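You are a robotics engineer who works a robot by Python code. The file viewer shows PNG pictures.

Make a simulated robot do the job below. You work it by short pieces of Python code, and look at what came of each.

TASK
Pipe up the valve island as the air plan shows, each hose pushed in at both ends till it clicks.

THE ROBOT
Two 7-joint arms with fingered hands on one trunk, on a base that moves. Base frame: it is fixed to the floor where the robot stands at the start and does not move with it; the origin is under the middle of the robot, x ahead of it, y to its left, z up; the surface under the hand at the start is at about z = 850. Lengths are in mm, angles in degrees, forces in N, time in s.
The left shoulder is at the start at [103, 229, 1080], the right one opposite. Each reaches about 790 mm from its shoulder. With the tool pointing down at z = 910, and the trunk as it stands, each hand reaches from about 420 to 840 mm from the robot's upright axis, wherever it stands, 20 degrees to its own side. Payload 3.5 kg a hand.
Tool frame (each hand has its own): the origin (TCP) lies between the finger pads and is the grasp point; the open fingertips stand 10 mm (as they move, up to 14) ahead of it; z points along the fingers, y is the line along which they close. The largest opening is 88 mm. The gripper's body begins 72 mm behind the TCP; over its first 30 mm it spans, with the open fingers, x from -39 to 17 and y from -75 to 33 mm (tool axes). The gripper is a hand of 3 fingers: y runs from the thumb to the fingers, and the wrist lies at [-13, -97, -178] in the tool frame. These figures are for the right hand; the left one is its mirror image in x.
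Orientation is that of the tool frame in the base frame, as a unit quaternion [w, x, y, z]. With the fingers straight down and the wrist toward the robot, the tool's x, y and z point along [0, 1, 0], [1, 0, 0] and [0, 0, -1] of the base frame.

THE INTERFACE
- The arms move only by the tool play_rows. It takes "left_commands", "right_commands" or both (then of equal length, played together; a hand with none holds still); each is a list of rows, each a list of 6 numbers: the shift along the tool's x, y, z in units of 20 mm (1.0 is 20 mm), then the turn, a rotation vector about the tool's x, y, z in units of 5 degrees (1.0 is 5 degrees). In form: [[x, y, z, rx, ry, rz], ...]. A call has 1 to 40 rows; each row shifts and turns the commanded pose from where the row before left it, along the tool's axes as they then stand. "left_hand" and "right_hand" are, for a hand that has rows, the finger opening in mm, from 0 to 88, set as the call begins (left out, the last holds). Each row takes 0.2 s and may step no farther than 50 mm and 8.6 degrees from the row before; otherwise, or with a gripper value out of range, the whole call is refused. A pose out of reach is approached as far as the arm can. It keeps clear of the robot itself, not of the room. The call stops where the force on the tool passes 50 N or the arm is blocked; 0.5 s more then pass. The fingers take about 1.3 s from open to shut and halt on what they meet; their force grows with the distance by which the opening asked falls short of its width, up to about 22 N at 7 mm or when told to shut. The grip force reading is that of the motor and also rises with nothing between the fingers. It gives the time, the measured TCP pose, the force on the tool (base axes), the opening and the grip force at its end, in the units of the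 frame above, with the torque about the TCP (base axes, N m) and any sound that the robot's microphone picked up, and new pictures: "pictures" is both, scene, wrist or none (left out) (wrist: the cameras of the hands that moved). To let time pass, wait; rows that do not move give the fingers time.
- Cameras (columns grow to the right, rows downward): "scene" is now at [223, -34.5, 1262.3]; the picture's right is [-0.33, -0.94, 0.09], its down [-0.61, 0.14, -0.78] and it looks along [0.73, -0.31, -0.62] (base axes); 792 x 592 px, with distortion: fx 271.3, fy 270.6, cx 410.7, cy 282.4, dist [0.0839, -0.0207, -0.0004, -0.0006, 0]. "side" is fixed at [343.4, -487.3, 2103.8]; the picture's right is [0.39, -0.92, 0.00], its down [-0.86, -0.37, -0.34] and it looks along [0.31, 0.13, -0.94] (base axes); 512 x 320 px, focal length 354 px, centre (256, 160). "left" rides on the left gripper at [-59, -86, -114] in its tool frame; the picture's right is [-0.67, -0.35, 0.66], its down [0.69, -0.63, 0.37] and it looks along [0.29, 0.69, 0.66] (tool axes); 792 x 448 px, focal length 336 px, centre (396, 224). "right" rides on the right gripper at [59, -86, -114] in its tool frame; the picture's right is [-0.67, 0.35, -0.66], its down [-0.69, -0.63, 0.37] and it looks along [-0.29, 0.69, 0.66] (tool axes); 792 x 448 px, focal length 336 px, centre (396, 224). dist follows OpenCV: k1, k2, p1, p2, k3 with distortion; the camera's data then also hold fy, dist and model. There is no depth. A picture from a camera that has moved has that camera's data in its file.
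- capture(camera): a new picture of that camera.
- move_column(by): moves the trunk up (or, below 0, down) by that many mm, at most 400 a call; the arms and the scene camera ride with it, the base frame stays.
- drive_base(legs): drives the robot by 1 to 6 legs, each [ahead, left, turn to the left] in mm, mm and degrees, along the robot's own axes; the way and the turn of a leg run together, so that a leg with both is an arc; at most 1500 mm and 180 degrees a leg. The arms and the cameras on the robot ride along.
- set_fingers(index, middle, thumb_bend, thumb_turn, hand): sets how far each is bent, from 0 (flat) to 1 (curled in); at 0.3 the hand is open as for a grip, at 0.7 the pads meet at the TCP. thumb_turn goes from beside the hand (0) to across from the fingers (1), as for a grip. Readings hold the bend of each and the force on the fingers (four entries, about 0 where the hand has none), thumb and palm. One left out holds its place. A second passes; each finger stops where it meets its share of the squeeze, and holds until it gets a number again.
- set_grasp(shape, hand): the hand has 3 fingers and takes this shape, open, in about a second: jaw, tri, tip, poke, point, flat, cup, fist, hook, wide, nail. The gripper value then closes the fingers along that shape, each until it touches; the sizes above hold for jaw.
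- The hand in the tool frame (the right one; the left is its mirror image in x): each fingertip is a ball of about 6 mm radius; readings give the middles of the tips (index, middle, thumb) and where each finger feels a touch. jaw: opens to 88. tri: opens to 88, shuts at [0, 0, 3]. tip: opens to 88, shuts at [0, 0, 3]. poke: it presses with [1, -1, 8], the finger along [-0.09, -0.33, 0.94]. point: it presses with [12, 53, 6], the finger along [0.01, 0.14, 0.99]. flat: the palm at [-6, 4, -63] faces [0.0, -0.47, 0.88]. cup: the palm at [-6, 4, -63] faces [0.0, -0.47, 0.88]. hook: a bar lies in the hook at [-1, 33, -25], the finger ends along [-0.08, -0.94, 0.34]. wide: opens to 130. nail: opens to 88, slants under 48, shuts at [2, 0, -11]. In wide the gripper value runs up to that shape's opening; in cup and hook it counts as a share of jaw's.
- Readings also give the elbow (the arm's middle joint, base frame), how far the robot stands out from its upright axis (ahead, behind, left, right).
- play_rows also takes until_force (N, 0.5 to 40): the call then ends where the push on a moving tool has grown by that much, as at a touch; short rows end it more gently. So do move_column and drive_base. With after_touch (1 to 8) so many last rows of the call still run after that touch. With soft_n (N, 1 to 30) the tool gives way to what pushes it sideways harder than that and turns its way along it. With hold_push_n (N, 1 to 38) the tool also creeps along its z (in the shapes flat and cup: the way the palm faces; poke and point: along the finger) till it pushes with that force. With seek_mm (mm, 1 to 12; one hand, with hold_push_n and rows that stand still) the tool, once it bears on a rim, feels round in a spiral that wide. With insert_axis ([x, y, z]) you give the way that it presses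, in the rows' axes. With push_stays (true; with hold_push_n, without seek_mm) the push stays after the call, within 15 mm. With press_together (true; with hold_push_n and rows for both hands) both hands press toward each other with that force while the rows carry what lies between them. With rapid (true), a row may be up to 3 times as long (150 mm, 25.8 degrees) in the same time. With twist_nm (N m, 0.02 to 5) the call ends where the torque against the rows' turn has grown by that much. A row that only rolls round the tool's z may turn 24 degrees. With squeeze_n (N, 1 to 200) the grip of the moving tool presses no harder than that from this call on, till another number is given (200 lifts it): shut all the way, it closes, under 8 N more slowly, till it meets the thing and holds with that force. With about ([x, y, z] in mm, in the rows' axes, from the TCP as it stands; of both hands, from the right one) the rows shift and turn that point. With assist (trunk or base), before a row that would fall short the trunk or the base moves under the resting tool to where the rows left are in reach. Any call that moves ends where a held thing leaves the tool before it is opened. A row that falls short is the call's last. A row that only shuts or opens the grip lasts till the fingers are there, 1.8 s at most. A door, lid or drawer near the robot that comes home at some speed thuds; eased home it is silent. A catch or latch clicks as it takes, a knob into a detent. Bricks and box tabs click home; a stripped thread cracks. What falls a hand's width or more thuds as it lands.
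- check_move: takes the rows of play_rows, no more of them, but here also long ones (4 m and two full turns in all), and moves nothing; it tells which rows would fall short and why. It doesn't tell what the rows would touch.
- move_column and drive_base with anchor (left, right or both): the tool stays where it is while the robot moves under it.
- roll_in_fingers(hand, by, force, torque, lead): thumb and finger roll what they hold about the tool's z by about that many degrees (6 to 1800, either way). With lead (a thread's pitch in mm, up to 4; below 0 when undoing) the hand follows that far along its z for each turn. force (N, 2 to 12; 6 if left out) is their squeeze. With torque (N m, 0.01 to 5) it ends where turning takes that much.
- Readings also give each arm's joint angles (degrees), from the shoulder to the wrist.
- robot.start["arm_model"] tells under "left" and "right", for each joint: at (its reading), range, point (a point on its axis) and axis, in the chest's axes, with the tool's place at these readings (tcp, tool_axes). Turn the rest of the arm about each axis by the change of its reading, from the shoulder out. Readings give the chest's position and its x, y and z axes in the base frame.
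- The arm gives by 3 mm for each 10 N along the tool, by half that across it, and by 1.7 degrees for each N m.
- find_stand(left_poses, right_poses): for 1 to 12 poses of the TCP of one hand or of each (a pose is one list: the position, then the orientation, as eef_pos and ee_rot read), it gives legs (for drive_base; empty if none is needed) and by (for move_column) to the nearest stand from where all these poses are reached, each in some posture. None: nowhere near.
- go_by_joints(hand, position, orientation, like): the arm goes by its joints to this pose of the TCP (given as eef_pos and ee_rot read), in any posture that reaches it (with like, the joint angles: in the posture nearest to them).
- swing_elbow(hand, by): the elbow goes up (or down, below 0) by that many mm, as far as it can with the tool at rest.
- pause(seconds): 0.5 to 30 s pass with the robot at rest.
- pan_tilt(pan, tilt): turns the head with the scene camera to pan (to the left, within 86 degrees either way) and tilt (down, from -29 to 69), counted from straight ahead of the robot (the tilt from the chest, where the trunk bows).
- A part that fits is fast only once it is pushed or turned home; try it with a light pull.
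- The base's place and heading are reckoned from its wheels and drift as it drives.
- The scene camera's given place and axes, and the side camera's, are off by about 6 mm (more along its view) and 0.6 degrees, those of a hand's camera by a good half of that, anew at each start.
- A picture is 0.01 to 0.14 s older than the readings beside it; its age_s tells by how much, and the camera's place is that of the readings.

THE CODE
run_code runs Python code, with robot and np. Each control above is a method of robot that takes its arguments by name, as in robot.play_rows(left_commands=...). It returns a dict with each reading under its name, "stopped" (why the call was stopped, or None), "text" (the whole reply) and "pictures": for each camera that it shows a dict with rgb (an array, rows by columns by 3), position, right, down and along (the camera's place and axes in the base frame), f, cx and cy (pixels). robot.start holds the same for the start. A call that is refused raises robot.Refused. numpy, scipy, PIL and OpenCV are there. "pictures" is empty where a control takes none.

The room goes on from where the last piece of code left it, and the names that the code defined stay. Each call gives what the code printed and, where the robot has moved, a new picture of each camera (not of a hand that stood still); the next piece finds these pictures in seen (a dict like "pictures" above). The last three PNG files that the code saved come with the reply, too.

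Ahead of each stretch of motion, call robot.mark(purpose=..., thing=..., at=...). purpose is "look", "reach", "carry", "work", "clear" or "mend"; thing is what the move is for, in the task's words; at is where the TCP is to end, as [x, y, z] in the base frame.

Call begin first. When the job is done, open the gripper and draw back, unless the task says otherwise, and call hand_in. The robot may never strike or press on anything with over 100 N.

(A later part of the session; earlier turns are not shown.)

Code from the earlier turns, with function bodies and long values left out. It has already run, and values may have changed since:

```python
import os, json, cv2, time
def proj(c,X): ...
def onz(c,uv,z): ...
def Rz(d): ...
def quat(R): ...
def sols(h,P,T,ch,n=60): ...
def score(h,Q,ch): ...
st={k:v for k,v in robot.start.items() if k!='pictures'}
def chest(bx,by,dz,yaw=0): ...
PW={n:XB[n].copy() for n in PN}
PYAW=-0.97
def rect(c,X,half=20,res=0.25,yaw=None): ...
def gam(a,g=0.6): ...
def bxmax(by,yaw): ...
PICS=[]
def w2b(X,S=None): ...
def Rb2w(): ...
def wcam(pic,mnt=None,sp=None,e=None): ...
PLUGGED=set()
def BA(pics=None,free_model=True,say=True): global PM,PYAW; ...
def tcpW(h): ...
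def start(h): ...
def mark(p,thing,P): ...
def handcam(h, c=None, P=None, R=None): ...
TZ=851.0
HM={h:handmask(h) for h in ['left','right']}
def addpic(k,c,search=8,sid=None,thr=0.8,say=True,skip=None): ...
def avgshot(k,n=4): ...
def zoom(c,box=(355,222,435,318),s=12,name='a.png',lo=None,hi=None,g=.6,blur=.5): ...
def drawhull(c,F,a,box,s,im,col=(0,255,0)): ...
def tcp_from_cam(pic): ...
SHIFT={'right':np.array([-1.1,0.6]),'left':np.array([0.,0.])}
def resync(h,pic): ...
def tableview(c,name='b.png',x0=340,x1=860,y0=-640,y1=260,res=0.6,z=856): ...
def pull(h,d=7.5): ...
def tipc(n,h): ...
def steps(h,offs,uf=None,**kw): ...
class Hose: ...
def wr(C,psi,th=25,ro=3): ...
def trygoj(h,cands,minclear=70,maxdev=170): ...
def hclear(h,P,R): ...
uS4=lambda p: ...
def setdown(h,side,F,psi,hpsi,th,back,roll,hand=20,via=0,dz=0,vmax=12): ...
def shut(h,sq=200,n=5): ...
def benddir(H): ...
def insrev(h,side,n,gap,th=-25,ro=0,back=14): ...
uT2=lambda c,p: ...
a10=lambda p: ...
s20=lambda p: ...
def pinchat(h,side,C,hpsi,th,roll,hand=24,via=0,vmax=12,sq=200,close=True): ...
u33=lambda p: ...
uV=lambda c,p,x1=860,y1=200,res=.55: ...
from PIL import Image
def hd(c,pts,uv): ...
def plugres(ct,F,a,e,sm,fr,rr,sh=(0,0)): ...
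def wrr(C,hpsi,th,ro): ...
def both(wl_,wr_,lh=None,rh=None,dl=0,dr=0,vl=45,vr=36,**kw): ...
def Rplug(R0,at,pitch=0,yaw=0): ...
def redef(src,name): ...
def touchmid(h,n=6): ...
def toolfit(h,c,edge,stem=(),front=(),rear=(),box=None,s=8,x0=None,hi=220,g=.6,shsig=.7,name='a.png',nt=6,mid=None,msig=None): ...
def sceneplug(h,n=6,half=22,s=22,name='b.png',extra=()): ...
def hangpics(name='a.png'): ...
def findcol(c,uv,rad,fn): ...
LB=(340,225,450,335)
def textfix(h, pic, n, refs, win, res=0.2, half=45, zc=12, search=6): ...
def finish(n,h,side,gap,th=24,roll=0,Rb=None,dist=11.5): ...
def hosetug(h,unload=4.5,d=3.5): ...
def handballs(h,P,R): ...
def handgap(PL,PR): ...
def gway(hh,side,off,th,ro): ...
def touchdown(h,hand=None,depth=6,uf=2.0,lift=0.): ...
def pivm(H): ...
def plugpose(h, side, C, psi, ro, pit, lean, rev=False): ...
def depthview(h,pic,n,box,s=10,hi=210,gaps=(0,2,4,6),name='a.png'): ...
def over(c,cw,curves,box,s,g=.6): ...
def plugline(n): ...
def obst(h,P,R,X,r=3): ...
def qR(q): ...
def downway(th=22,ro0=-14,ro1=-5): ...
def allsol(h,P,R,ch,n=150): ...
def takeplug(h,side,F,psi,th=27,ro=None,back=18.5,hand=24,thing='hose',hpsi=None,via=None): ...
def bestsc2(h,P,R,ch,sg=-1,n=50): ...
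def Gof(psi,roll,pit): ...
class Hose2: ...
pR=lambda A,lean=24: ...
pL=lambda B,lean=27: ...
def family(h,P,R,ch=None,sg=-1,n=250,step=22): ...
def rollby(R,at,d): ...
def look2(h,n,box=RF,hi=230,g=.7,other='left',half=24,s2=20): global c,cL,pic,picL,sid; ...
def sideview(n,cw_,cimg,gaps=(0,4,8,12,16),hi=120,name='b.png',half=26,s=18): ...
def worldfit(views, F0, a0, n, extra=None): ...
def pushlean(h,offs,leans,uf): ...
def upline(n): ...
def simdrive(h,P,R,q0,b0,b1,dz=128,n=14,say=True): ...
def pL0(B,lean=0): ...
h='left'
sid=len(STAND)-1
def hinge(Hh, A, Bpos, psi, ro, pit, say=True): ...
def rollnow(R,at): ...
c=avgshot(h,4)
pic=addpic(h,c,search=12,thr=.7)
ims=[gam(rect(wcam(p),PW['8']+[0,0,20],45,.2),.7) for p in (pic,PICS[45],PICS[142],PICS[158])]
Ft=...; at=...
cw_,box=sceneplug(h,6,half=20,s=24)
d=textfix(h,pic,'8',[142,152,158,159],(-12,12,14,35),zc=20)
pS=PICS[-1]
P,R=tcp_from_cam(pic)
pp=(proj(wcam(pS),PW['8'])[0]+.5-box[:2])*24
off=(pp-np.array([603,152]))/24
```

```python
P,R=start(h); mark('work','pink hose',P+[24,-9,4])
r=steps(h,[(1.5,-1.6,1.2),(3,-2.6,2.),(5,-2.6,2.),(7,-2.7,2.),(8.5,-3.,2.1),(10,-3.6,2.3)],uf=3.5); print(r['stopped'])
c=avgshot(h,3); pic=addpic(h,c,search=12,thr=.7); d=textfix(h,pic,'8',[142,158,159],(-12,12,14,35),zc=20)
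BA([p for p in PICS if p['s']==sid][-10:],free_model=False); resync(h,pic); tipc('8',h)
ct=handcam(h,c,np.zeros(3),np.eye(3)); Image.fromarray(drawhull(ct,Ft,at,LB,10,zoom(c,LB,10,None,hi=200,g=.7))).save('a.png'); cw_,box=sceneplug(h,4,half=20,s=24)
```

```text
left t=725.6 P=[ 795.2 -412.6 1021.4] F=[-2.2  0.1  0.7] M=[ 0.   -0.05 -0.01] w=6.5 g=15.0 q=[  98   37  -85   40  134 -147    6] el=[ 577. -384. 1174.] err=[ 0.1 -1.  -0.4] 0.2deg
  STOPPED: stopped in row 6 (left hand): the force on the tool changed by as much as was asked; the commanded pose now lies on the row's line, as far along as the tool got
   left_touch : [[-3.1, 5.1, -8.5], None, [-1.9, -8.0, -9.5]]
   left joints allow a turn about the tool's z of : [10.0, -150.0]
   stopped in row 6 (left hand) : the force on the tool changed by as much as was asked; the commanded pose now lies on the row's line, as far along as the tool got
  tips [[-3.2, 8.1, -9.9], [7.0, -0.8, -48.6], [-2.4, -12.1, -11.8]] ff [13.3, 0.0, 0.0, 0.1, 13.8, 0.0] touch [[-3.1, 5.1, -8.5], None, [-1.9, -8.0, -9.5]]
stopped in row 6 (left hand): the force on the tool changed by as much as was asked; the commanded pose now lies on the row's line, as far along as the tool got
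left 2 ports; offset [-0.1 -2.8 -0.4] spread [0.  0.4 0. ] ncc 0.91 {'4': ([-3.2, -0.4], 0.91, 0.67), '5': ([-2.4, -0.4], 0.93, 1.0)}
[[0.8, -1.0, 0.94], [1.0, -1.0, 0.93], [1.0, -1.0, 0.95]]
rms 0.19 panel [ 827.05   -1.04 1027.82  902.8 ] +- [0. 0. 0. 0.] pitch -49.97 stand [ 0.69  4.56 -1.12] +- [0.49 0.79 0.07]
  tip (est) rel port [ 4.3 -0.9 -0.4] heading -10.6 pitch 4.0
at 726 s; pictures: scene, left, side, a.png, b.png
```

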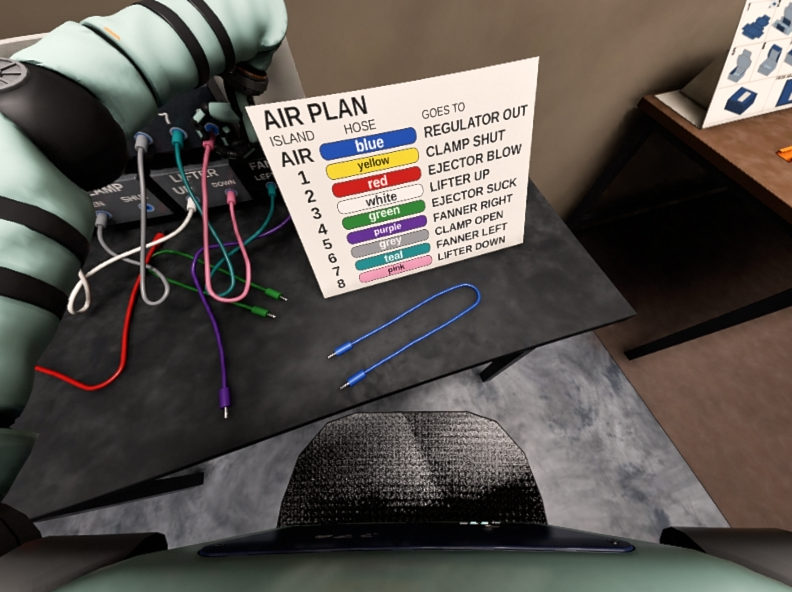

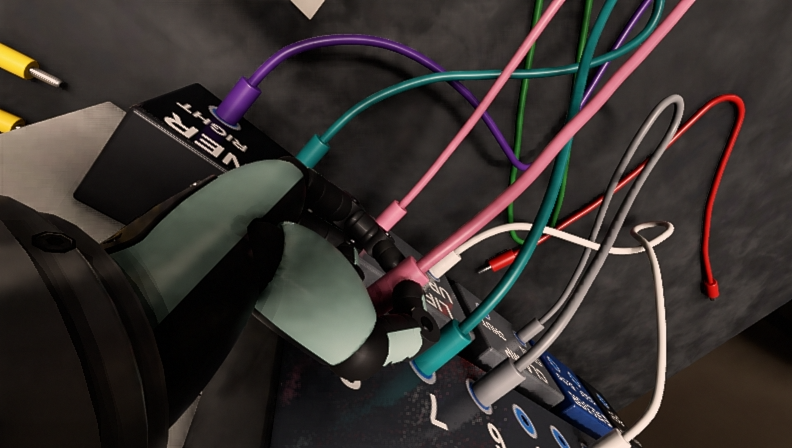

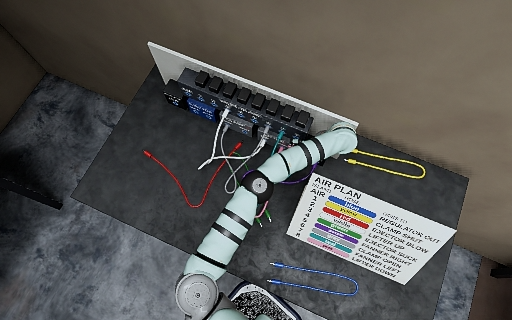

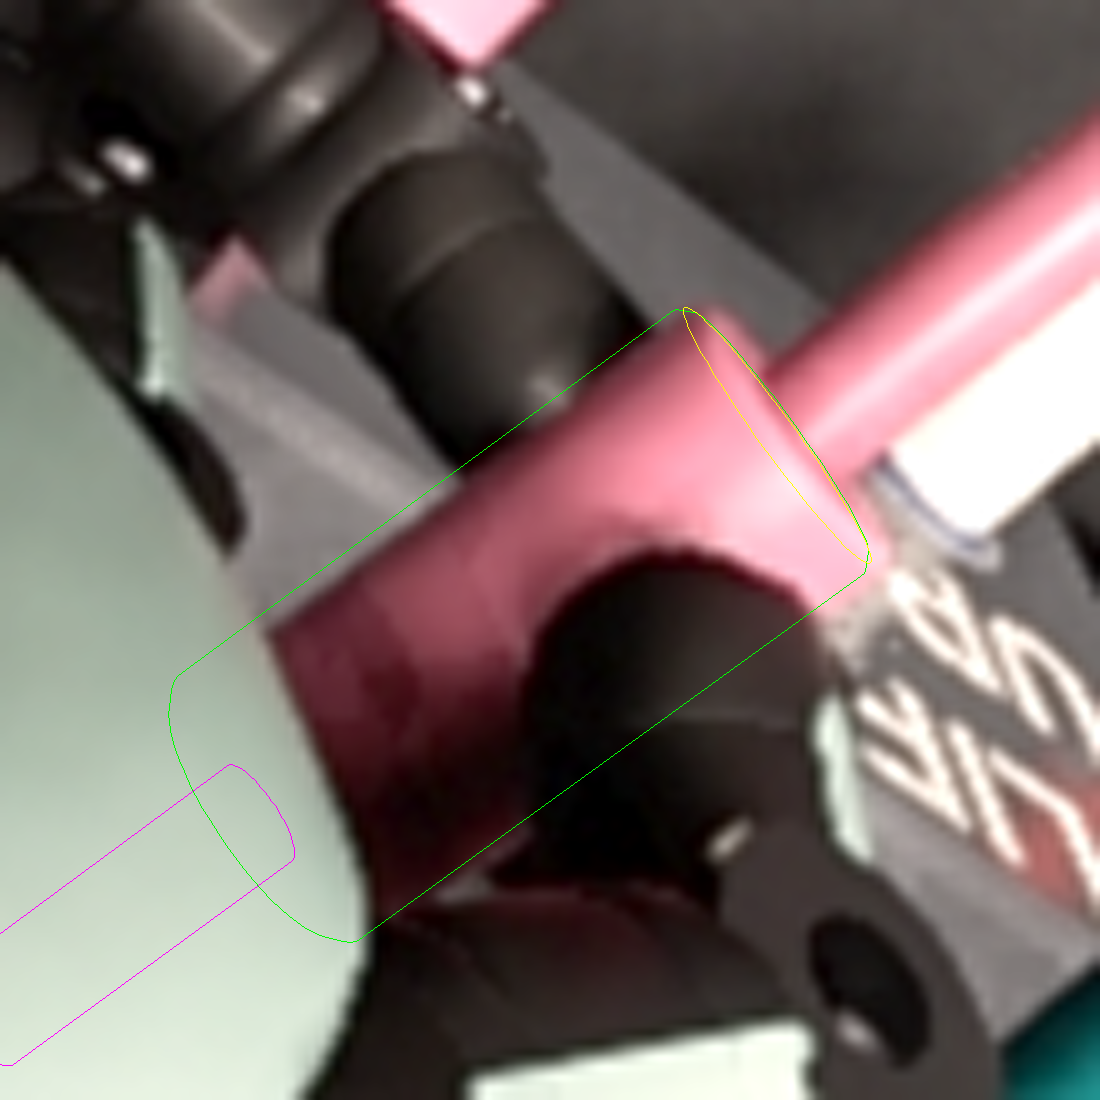

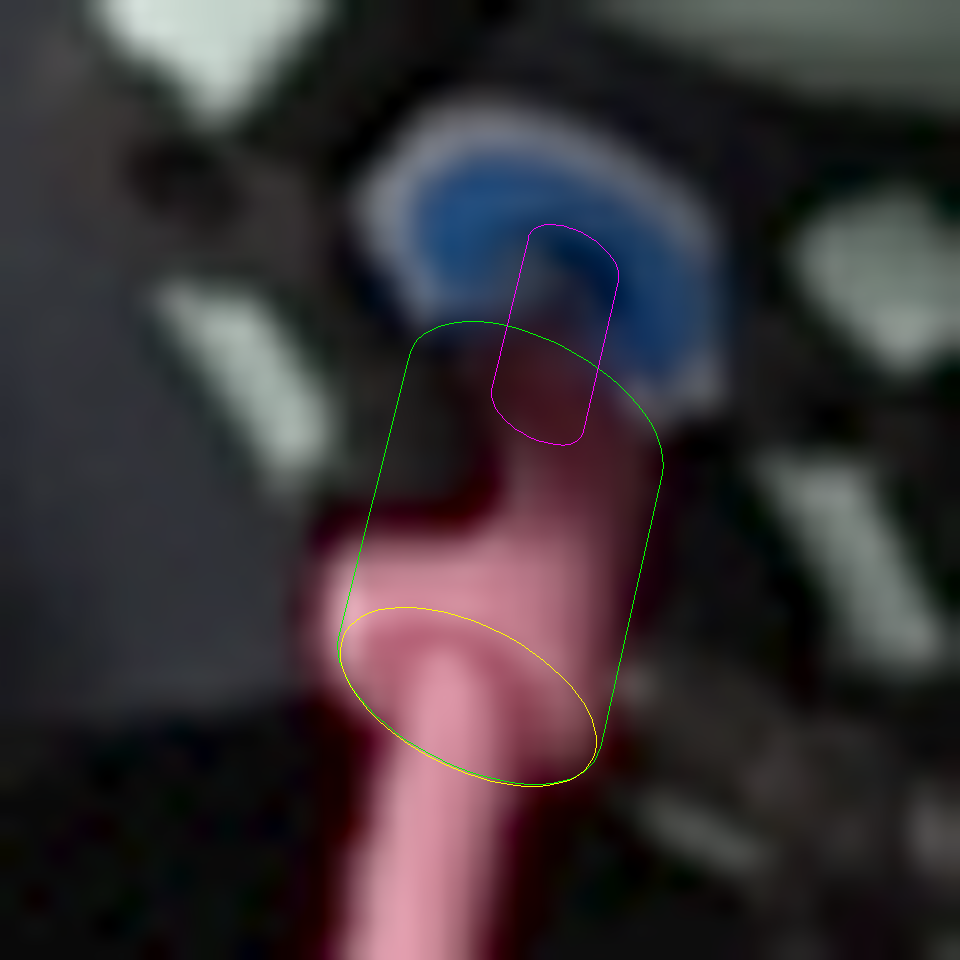

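```python
P,R=start(h); m,_=touchmid(h,1); d=Rz(-PYAW)@(P+R@m-PW['8']); print('pinch rel',d.round(1))
dy=-d[1]+.6; dz=-d[2]-.2; print(dy,dz)
r=pushlean(h,[(.7,dy*.3,dz*.3),(1.6,dy*.62,dz*.62),(2.6,dy*.9,dz*.9),(4.3,dy,dz),(6.3,dy,dz),(8.3,dy,dz),(10,dy,dz)],[0,0,0,1,2,3,4],9); print(r['stopped'])
c=avgshot(h,3); pic=addpic(h,c,search=12,thr=.7); BA([p for p in PICS if p['s']==sid][-10:],free_model=False)
depthview(h,pic,'8',LB,gaps=(0,3,6,9),hi=200); print(hclear(h,*tcp_from_cam(pic)))
```

```text
pinch rel [-30.3   5.3  -3.2]
-4.724746134090954 2.9649922783815326
left t=727.5 P=[ 802.6 -416.9 1023.8] F=[-11.    0.7  -1.7] M=[ 0.    0.02 -0.05] w=5.7 g=22.3 q=[  98   36  -83   40  128 -144    1] el=[ 580. -391. 1177.] err=[-3.5 -0.8  0.1] 0.4deg
   left_touch : [[-1.9, 5.0, -7.3], None, [-2.4, -8.1, -9.2]]
   left joints allow a turn about the tool's z of : [10.0, -150.0]
  tips [[-3.2, 8.1, -9.9], [7.0, -0.8, -48.6], [-4.1, -12.4, -12.4]] ff [22.9, 0.1, 0.0, 0.0, 20.4, 0.1] touch [[-1.9, 5.0, -7.3], None, [-2.4, -8.1, -9.2]]
None
left 3 ports; offset [-0.  -0.1 -0.4] spread [0.  1.3 0.6] ncc 0.72 {'4': ([-0.2, -0.3], 0.89, 1.0), '5': ([-0.1, -0.4], 0.91, 1.0), 'BLOW': ([1.2, -1.0], 0.72, 1.0)}
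rms 0.19 panel [ 827.05   -1.04 1027.82  902.8 ] +- [0. 0. 0. 0.] pitch -49.97 stand [ 0.62  4.6  -1.12] +- [0.49 0.83 0.07]
[31. 60. 27. 26. 22. 15.  6. 26.]
at 727 s; pictures: scene, left, side, a.png
```

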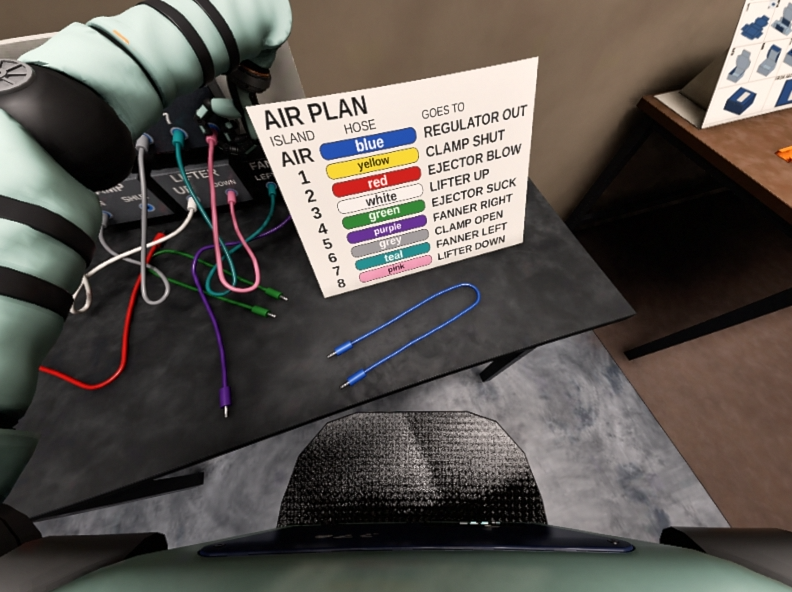

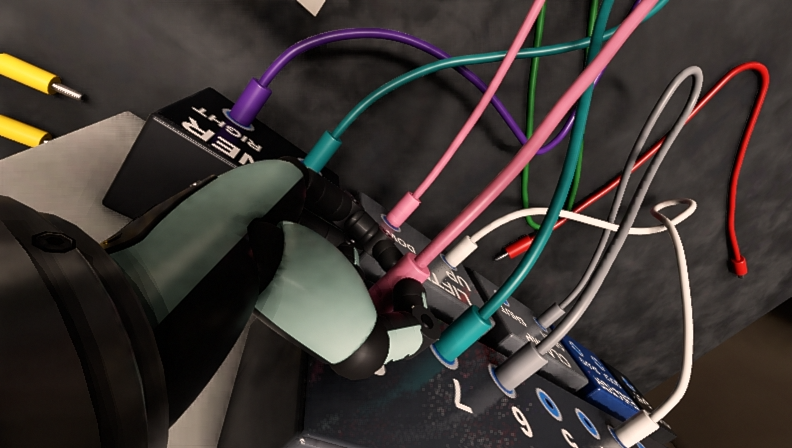

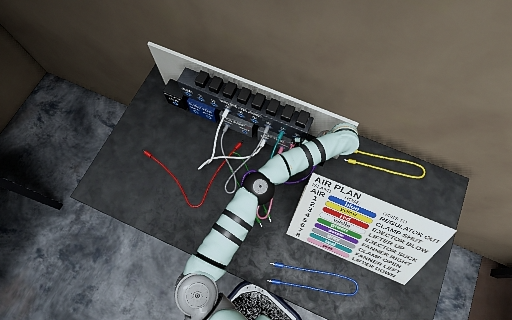

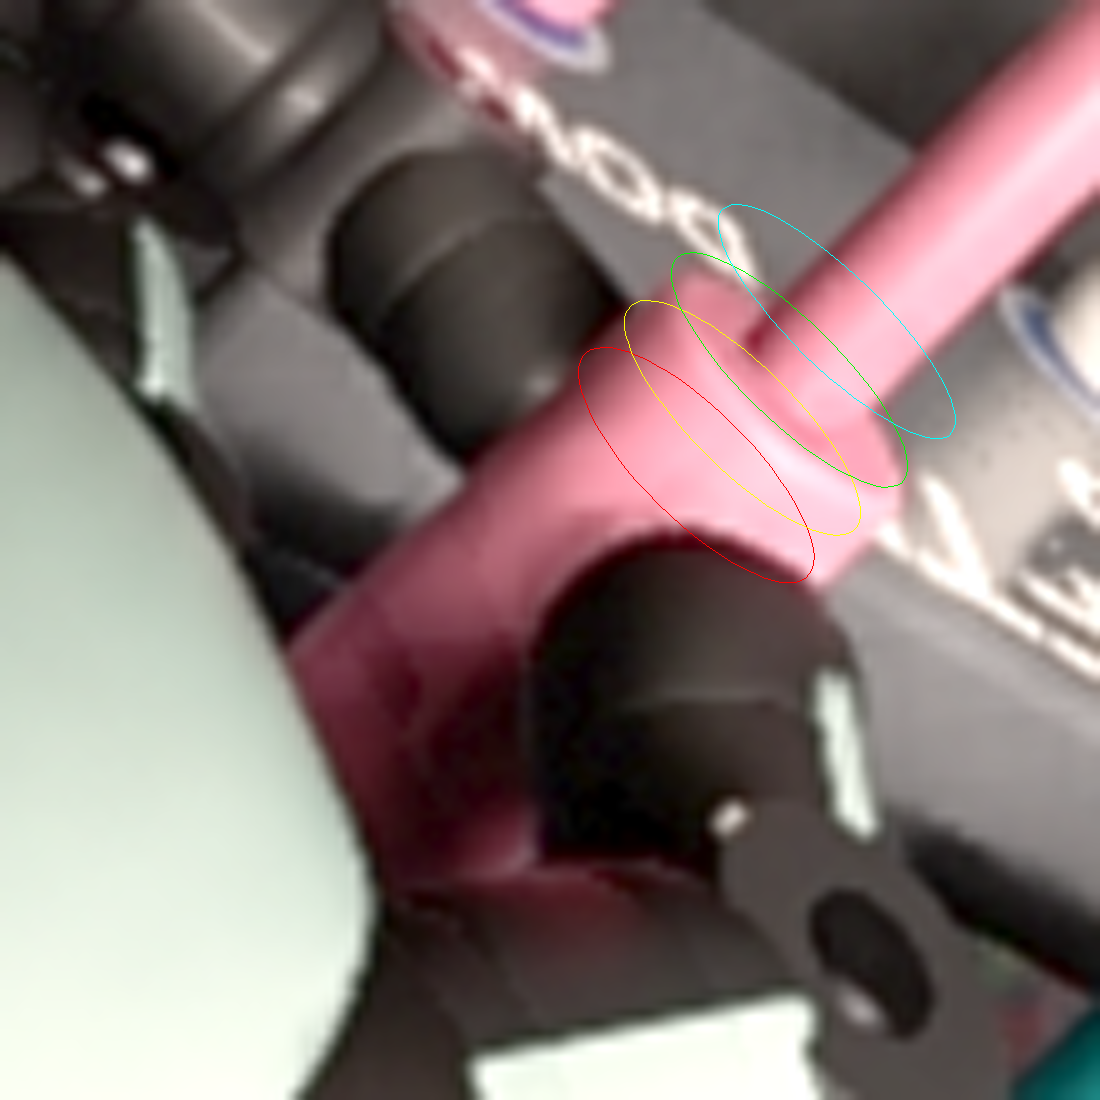

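```python
r=pushlean(h,[(1.5,.2,0),(3.5,.4,0),(6,.5,0),(8.3,.5,0),(10.5,.5,0)],[3,6,8,10,11],12); print(r['stopped'])
c=avgshot(h,3); pic=addpic(h,c,search=12,thr=.7); BA([p for p in PICS if p['s']==sid][-10:],free_model=False)
depthview(h,pic,'8',LB,gaps=(0,3,6,9),hi=200); print(hclear(h,*tcp_from_cam(pic)))
```

```text
left t=729.0 P=[ 813.2 -418.6 1024.1] F=[-19.1   1.5  -1.4] M=[ 0.   0.  -0.1] w=6.3 g=22.4 q=[  96   42  -80   53  118 -138   -6] el=[ 583. -362. 1174.] err=[-5.5 -2.3  0.3] 0.5deg
   left_touch : [[-0.9, 5.0, -6.9], None, [-4.0, -7.8, -8.9]]
   left joints allow a turn about the tool's z of : [20.0, -150.0]
   heard : snap
  tips [[-3.2, 8.1, -9.9], [7.0, -0.8, -48.6], [-4.4, -12.0, -11.8]] ff [25.2, 0.1, 0.1, 0.0, 22.3, 0.0] touch [[-0.9, 5.0, -6.9], None, [-4.0, -7.8, -8.9]]
None
left 7 ports; offset [0.  1.7 0.9] spread [0.  1.7 1.2] ncc 0.71 
rms 0.22 panel [ 827.05   -1.04 1027.82  902.8 ] +- [0. 0. 0. 0.] pitch -49.97 stand [ 0.53  4.84 -1.13] +- [0.46 0.83 0.07]
[26. 48. 31. 29. 24. 13.  5. 49.]
at 729 s; pictures: scene, left, side, a.png
```

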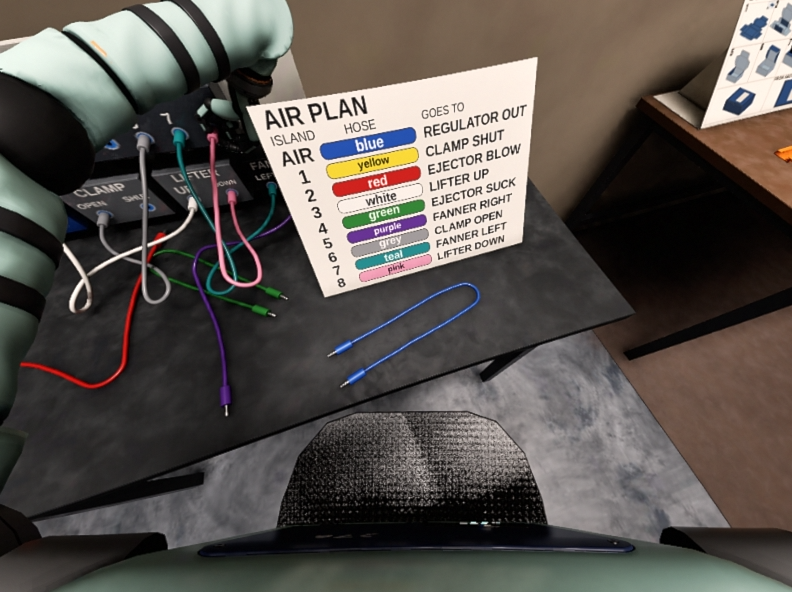

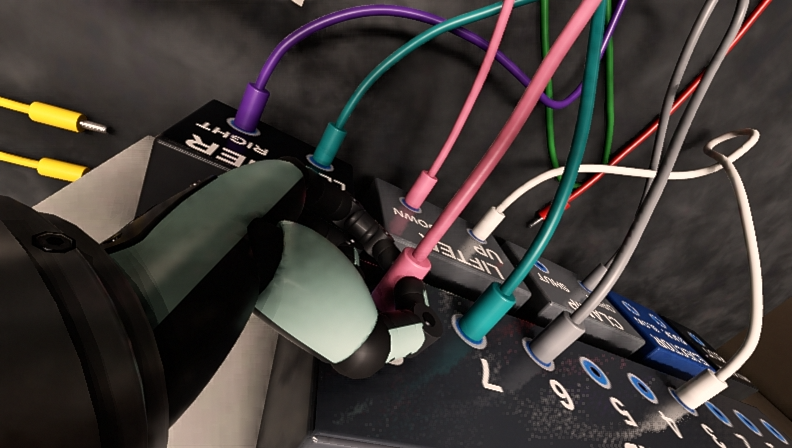

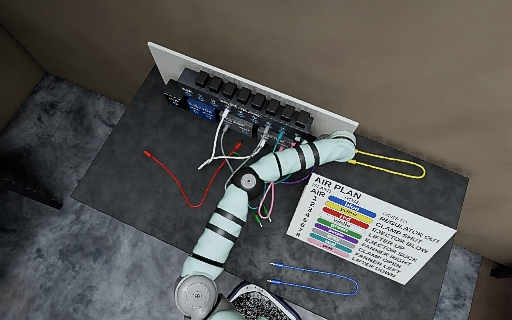

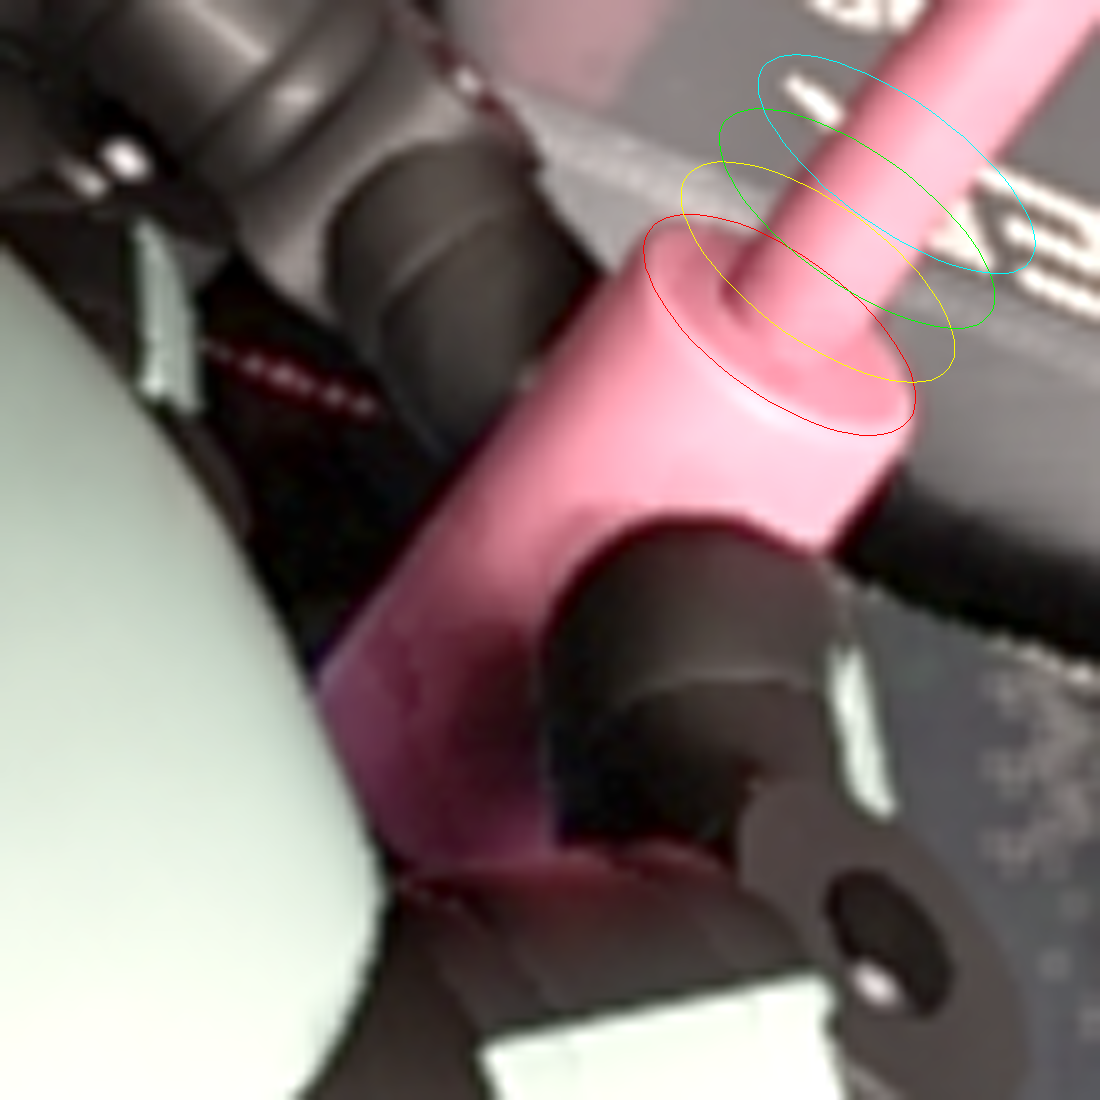

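```python
r=pull(h,12.5)
c=avgshot(h,3); pic=addpic(h,c,search=12,thr=.7); BA([p for p in PICS if p['s']==sid][-10:],free_model=False)
depthview(h,pic,'8',LB,gaps=(0,3,6,9),hi=200)
cS=avgshot('scene',3); cwS=wcam(addpic('scene',cS)); Image.fromarray(cv2.resize(gam(cS['rgb'],.6),None,fx=2,fy=2)).save('b.png')
```

```text
left t=729.8 P=[ 809.  -417.4 1024.8] F=[11.9 -1.1  2.5] M=[-0.03 -0.02  0.16] w=5.9 g=22.0 q=[  97   44  -81   59  122 -139   -1] el=[ 583. -348. 1182.] err=[ 2.9 -1.2  1. ] 0.5deg
   left_touch : [[-1.0, 5.3, -8.4], None, [-1.3, -7.9, -9.0]]
   left joints allow a turn about the tool's z of : [30.0, -150.0]
  tips [[-3.2, 8.1, -9.9], [7.0, -0.8, -48.6], [-1.7, -11.7, -11.8]] ff [20.5, 0.0, 0.0, 0.0, 22.0, 0.0] touch [[-1.0, 5.3, -8.4], None, [-1.3, -7.9, -9.0]]
left 7 ports; offset [-0.1 -2.8  0.7] spread [0.  0.7 0.5] ncc 0.75 
rms 0.22 panel [ 827.05   -1.04 1027.82  902.8 ] +- [0. 0. 0. 0.] pitch -49.97 stand [ 0.4   5.14 -1.14] +- [0.42 0.76 0.06]
scene 1 ports; offset [-0.  -0.9 -0.1] spread [0. 0. 0.] ncc 0.92 {'5': ([-0.9, -0.1], 0.92, 1.0)}
at 730 s; pictures: scene, right, left, side, a.png, b.png
```

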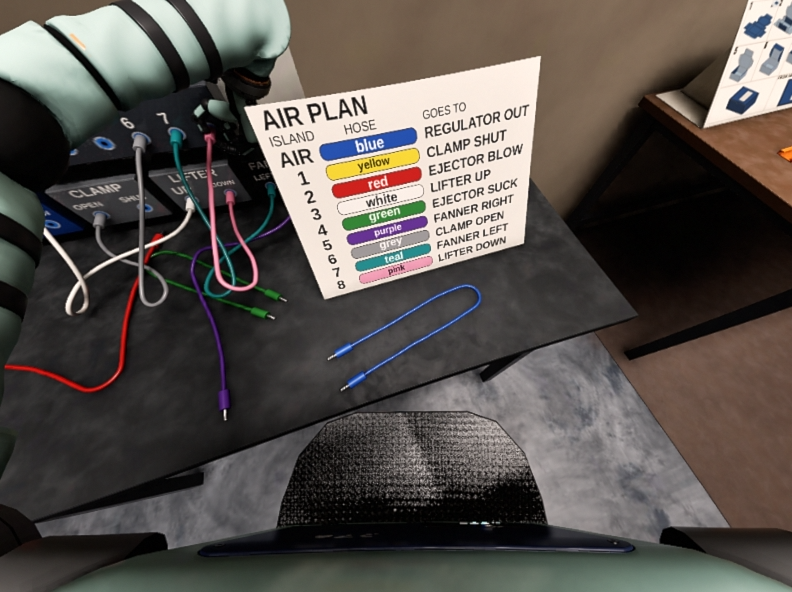

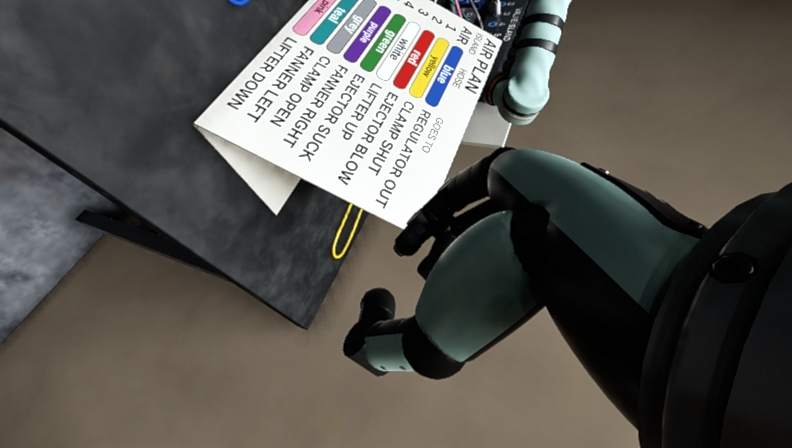

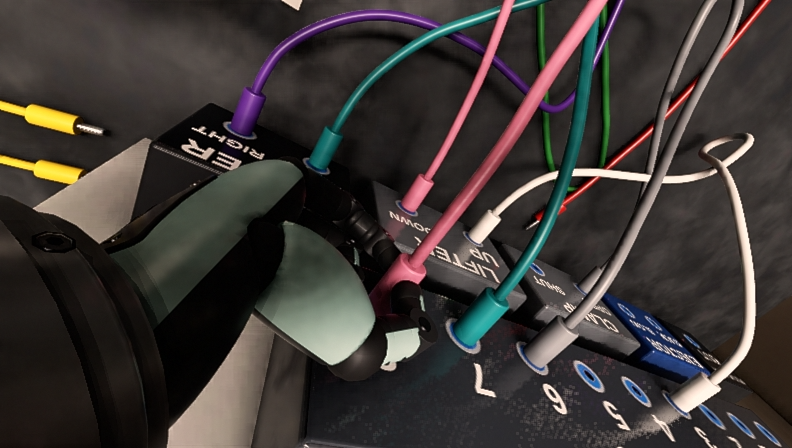

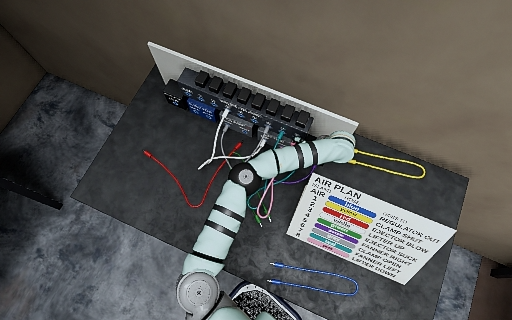

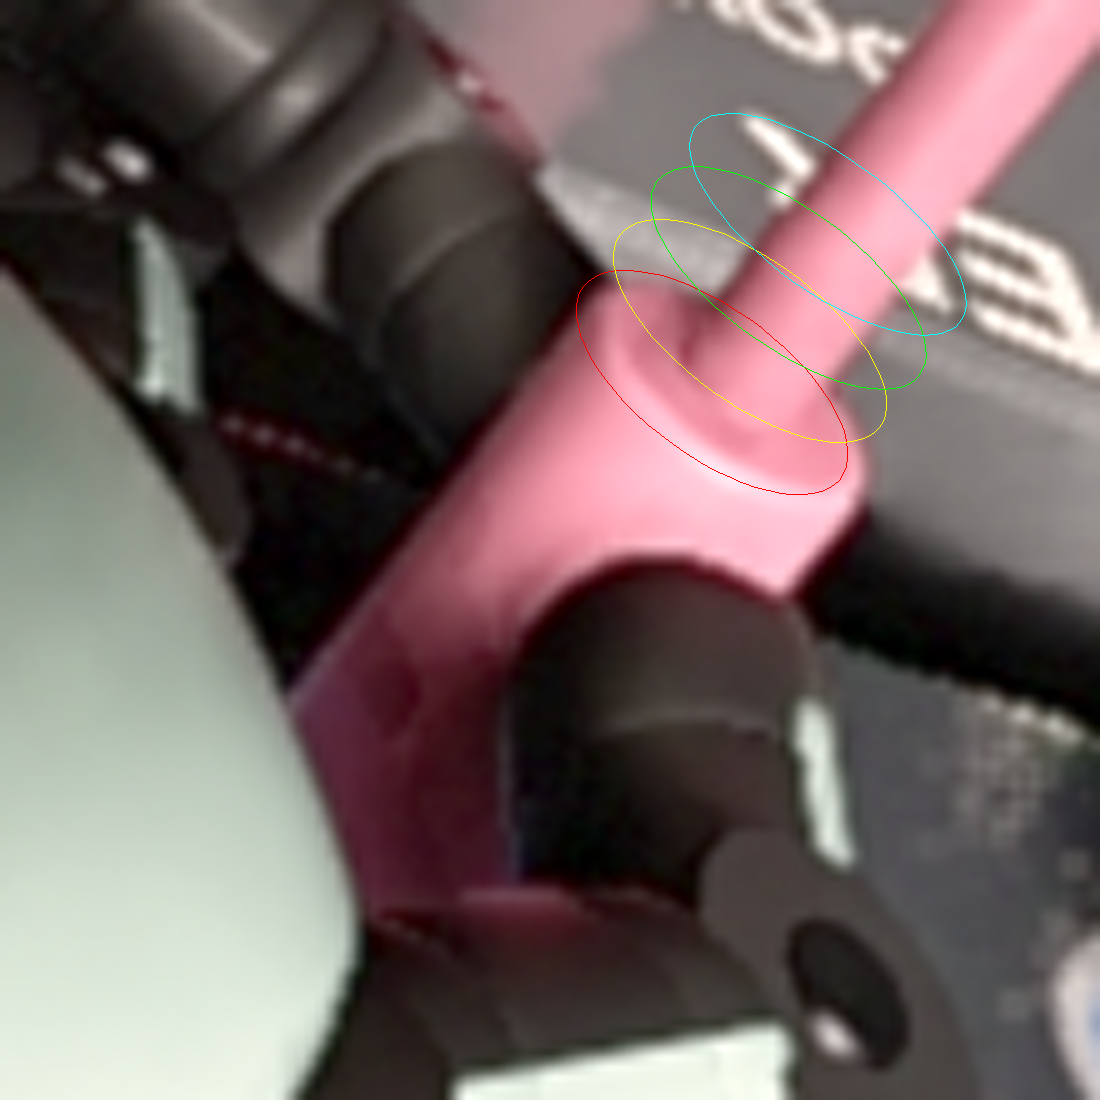

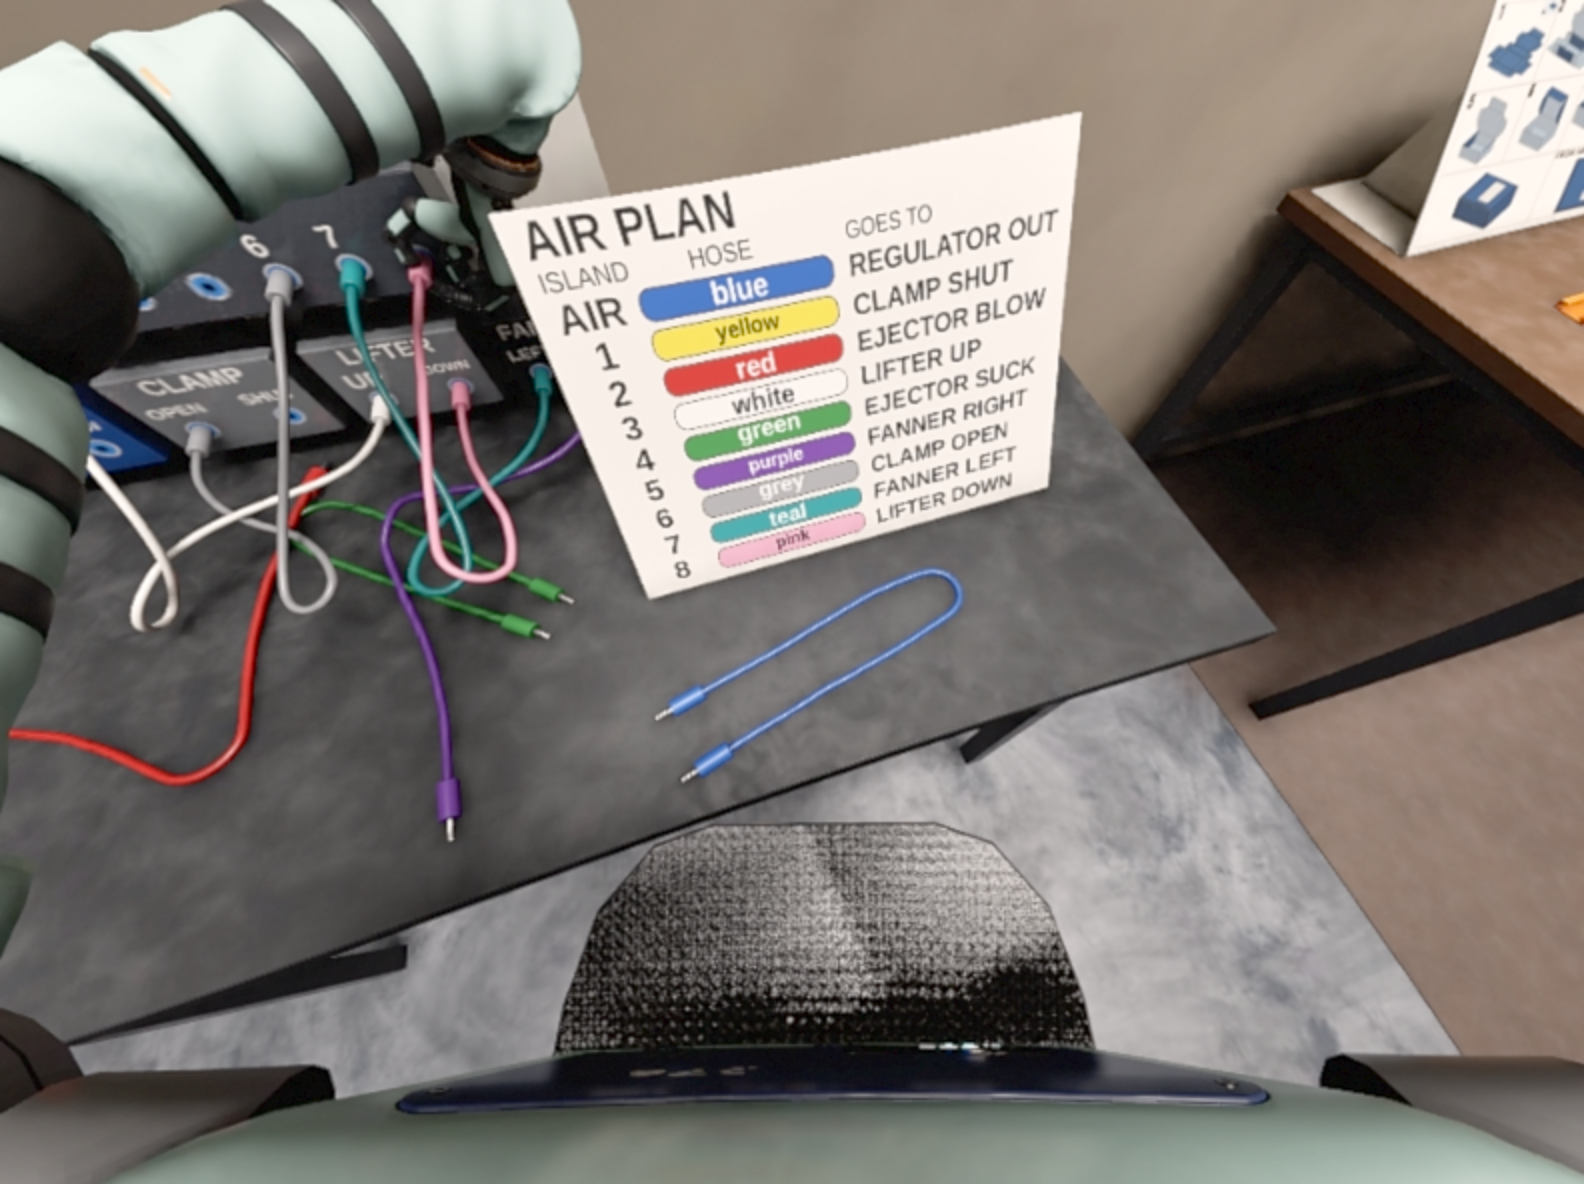

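```python
PLUGGED.add('8')
for z in (851,760): print(z,[onz(cwS,np.array(p)/2.,z).round() for p in ((1292,193),(1584,425),(1408,252))])
print('foot',onz(cwS,np.array((1255,712))/2.,0).round(),onz(cwS,np.array((1584,600))/2.,0).round(),'own corner',onz(cwS,np.array((1275,630))/2.,TZ).round(),'card',onz(cwS,np.array((1048,488))/2.,TZ).round(),onz(cwS,np.array((650,598))/2.,TZ).round())
cR=avgshot('right',4); cwR=handcam('right',cR,*tcpW('right'))
tableview(cwR,'a.png',520,1050,-1200,-560,.6)
cs=avgshot('side',4); tableview(cs,'b.png',520,1100,-1300,-500,.7)
print(st['stands out'])
```

```text
851 [array([  908., -1526.,   851.]), array([  442., -1500.,   851.]), array([  741., -1566.,   851.])]
760 [array([ 1028., -1706.,   760.]), array([  472., -1675.,   760.]), array([  829., -1754.,   760.])]
foot [  293. -1667.     0.] [  287. -2610.     0.] own corner [  345. -1042.   851.] card [ 548. -937.  851.] [ 552. -515.  851.]
[670.0, 264.0, 399.0, 588.0]
at 730 s; pictures: a.png, b.png
```

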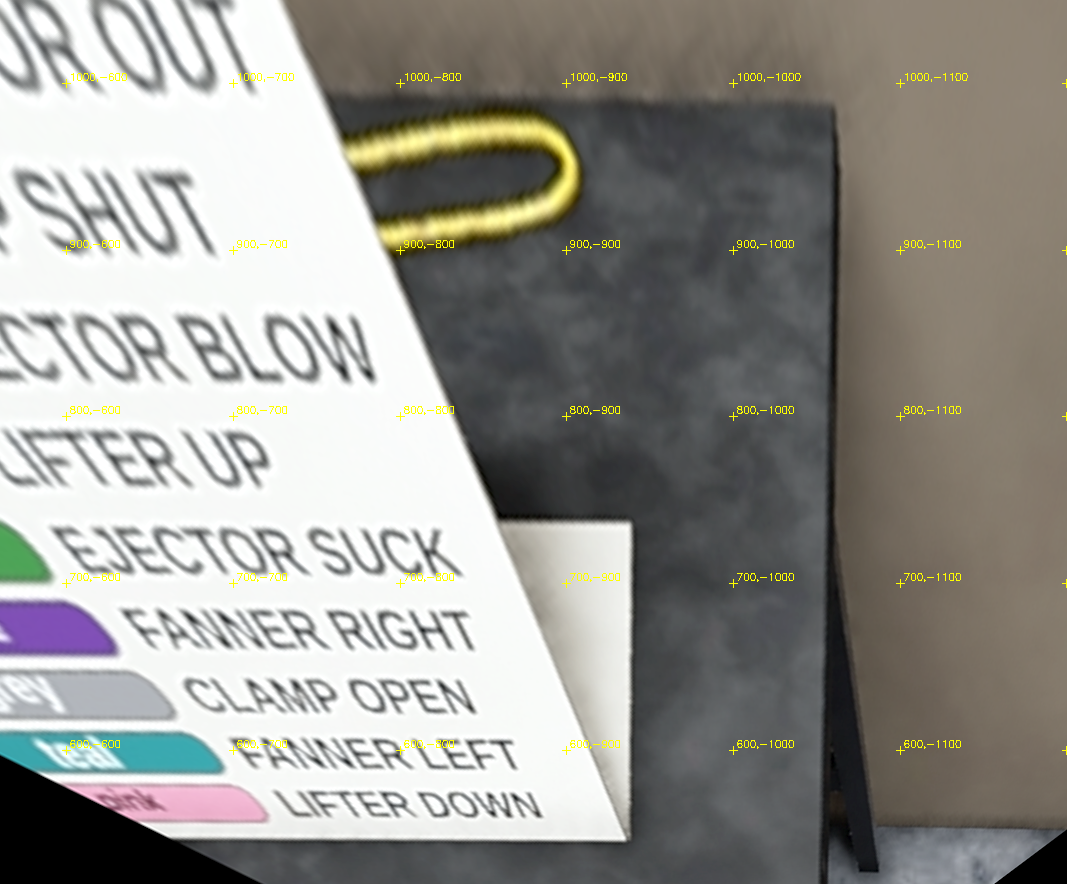

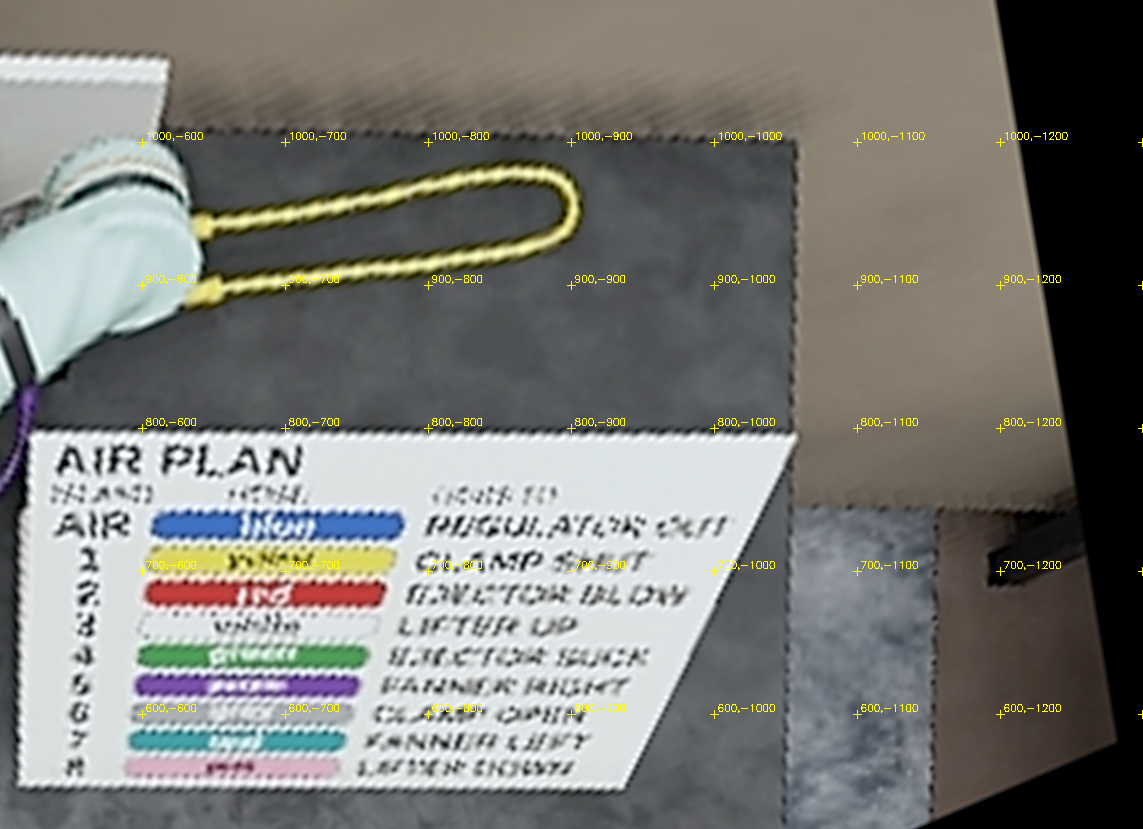

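```python
Ya=np.array([948,-902,3.])
for dz in (80,30):
  for yaw in (0,12,24):
    for by in (-780,-880,-980):
        bx=min(160,bxmax(max(by,-900),yaw)); ch=chest(bx,by,dz,yaw); out=[]
        for hp,th in ((0,35),(10,45),(20,40)):
            Q,_=sols('right',*wr(Ya,hp,th,0),ch,40); Q=Q[Q[:,5]<0] if len(Q) else Q
            if len(Q):
                Qe=Q[np.abs(Q[:,2]+70).argmin()]; sc=score('right',Q,ch); out.append((int(sc.max()),int(score('right',Qe[None],ch)[0]),int(Qe[3])))
            else: out.append(None)
        print(dz,yaw,by,round(bx),out)
print(robot.find_stand(right_poses=[[float(v) for v in w2b(wr(Ya,10,40,0)[0])]+[float(v) for v in quat(Rb2w().T@wr(Ya,10,40,0)[1])]])['text'][:400])
```

```text
80 0 -780 148 [None, None, None]
80 0 -880 146 [None, None, None]
80 0 -980 146 [None, None, None]
80 12 -780 134 [None, None, None]
80 12 -880 133 [None, None, None]
80 12 -980 132 [None, None, None]
80 24 -780 122 [None, None, None]
80 24 -880 120 [None, None, None]
80 24 -980 119 [None, None, None]
30 0 -780 148 [None, None, None]
30 0 -880 146 [None, None, None]
30 0 -980 146 [None, None, None]
30 12 -780 134 [(-4, -4, 15), (1, 1, 21), None]
30 12 -880 133 [None, None, None]
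30 12 -980 132 [None, None, None]
30 24 -780 122 [(25, 18, 45), (25, 25, 45), None]
30 24 -880 120 [(22, 19, 43), (25, 6, 45), None]
30 24 -980 119 [(4, 4, 24), (13, 13, 33), None]
legs: [[150.0, -225.0, 0.0], [0.0, 0.0, 60.0]]
by: 0.0
at 730 s; pictures: scene, side
```

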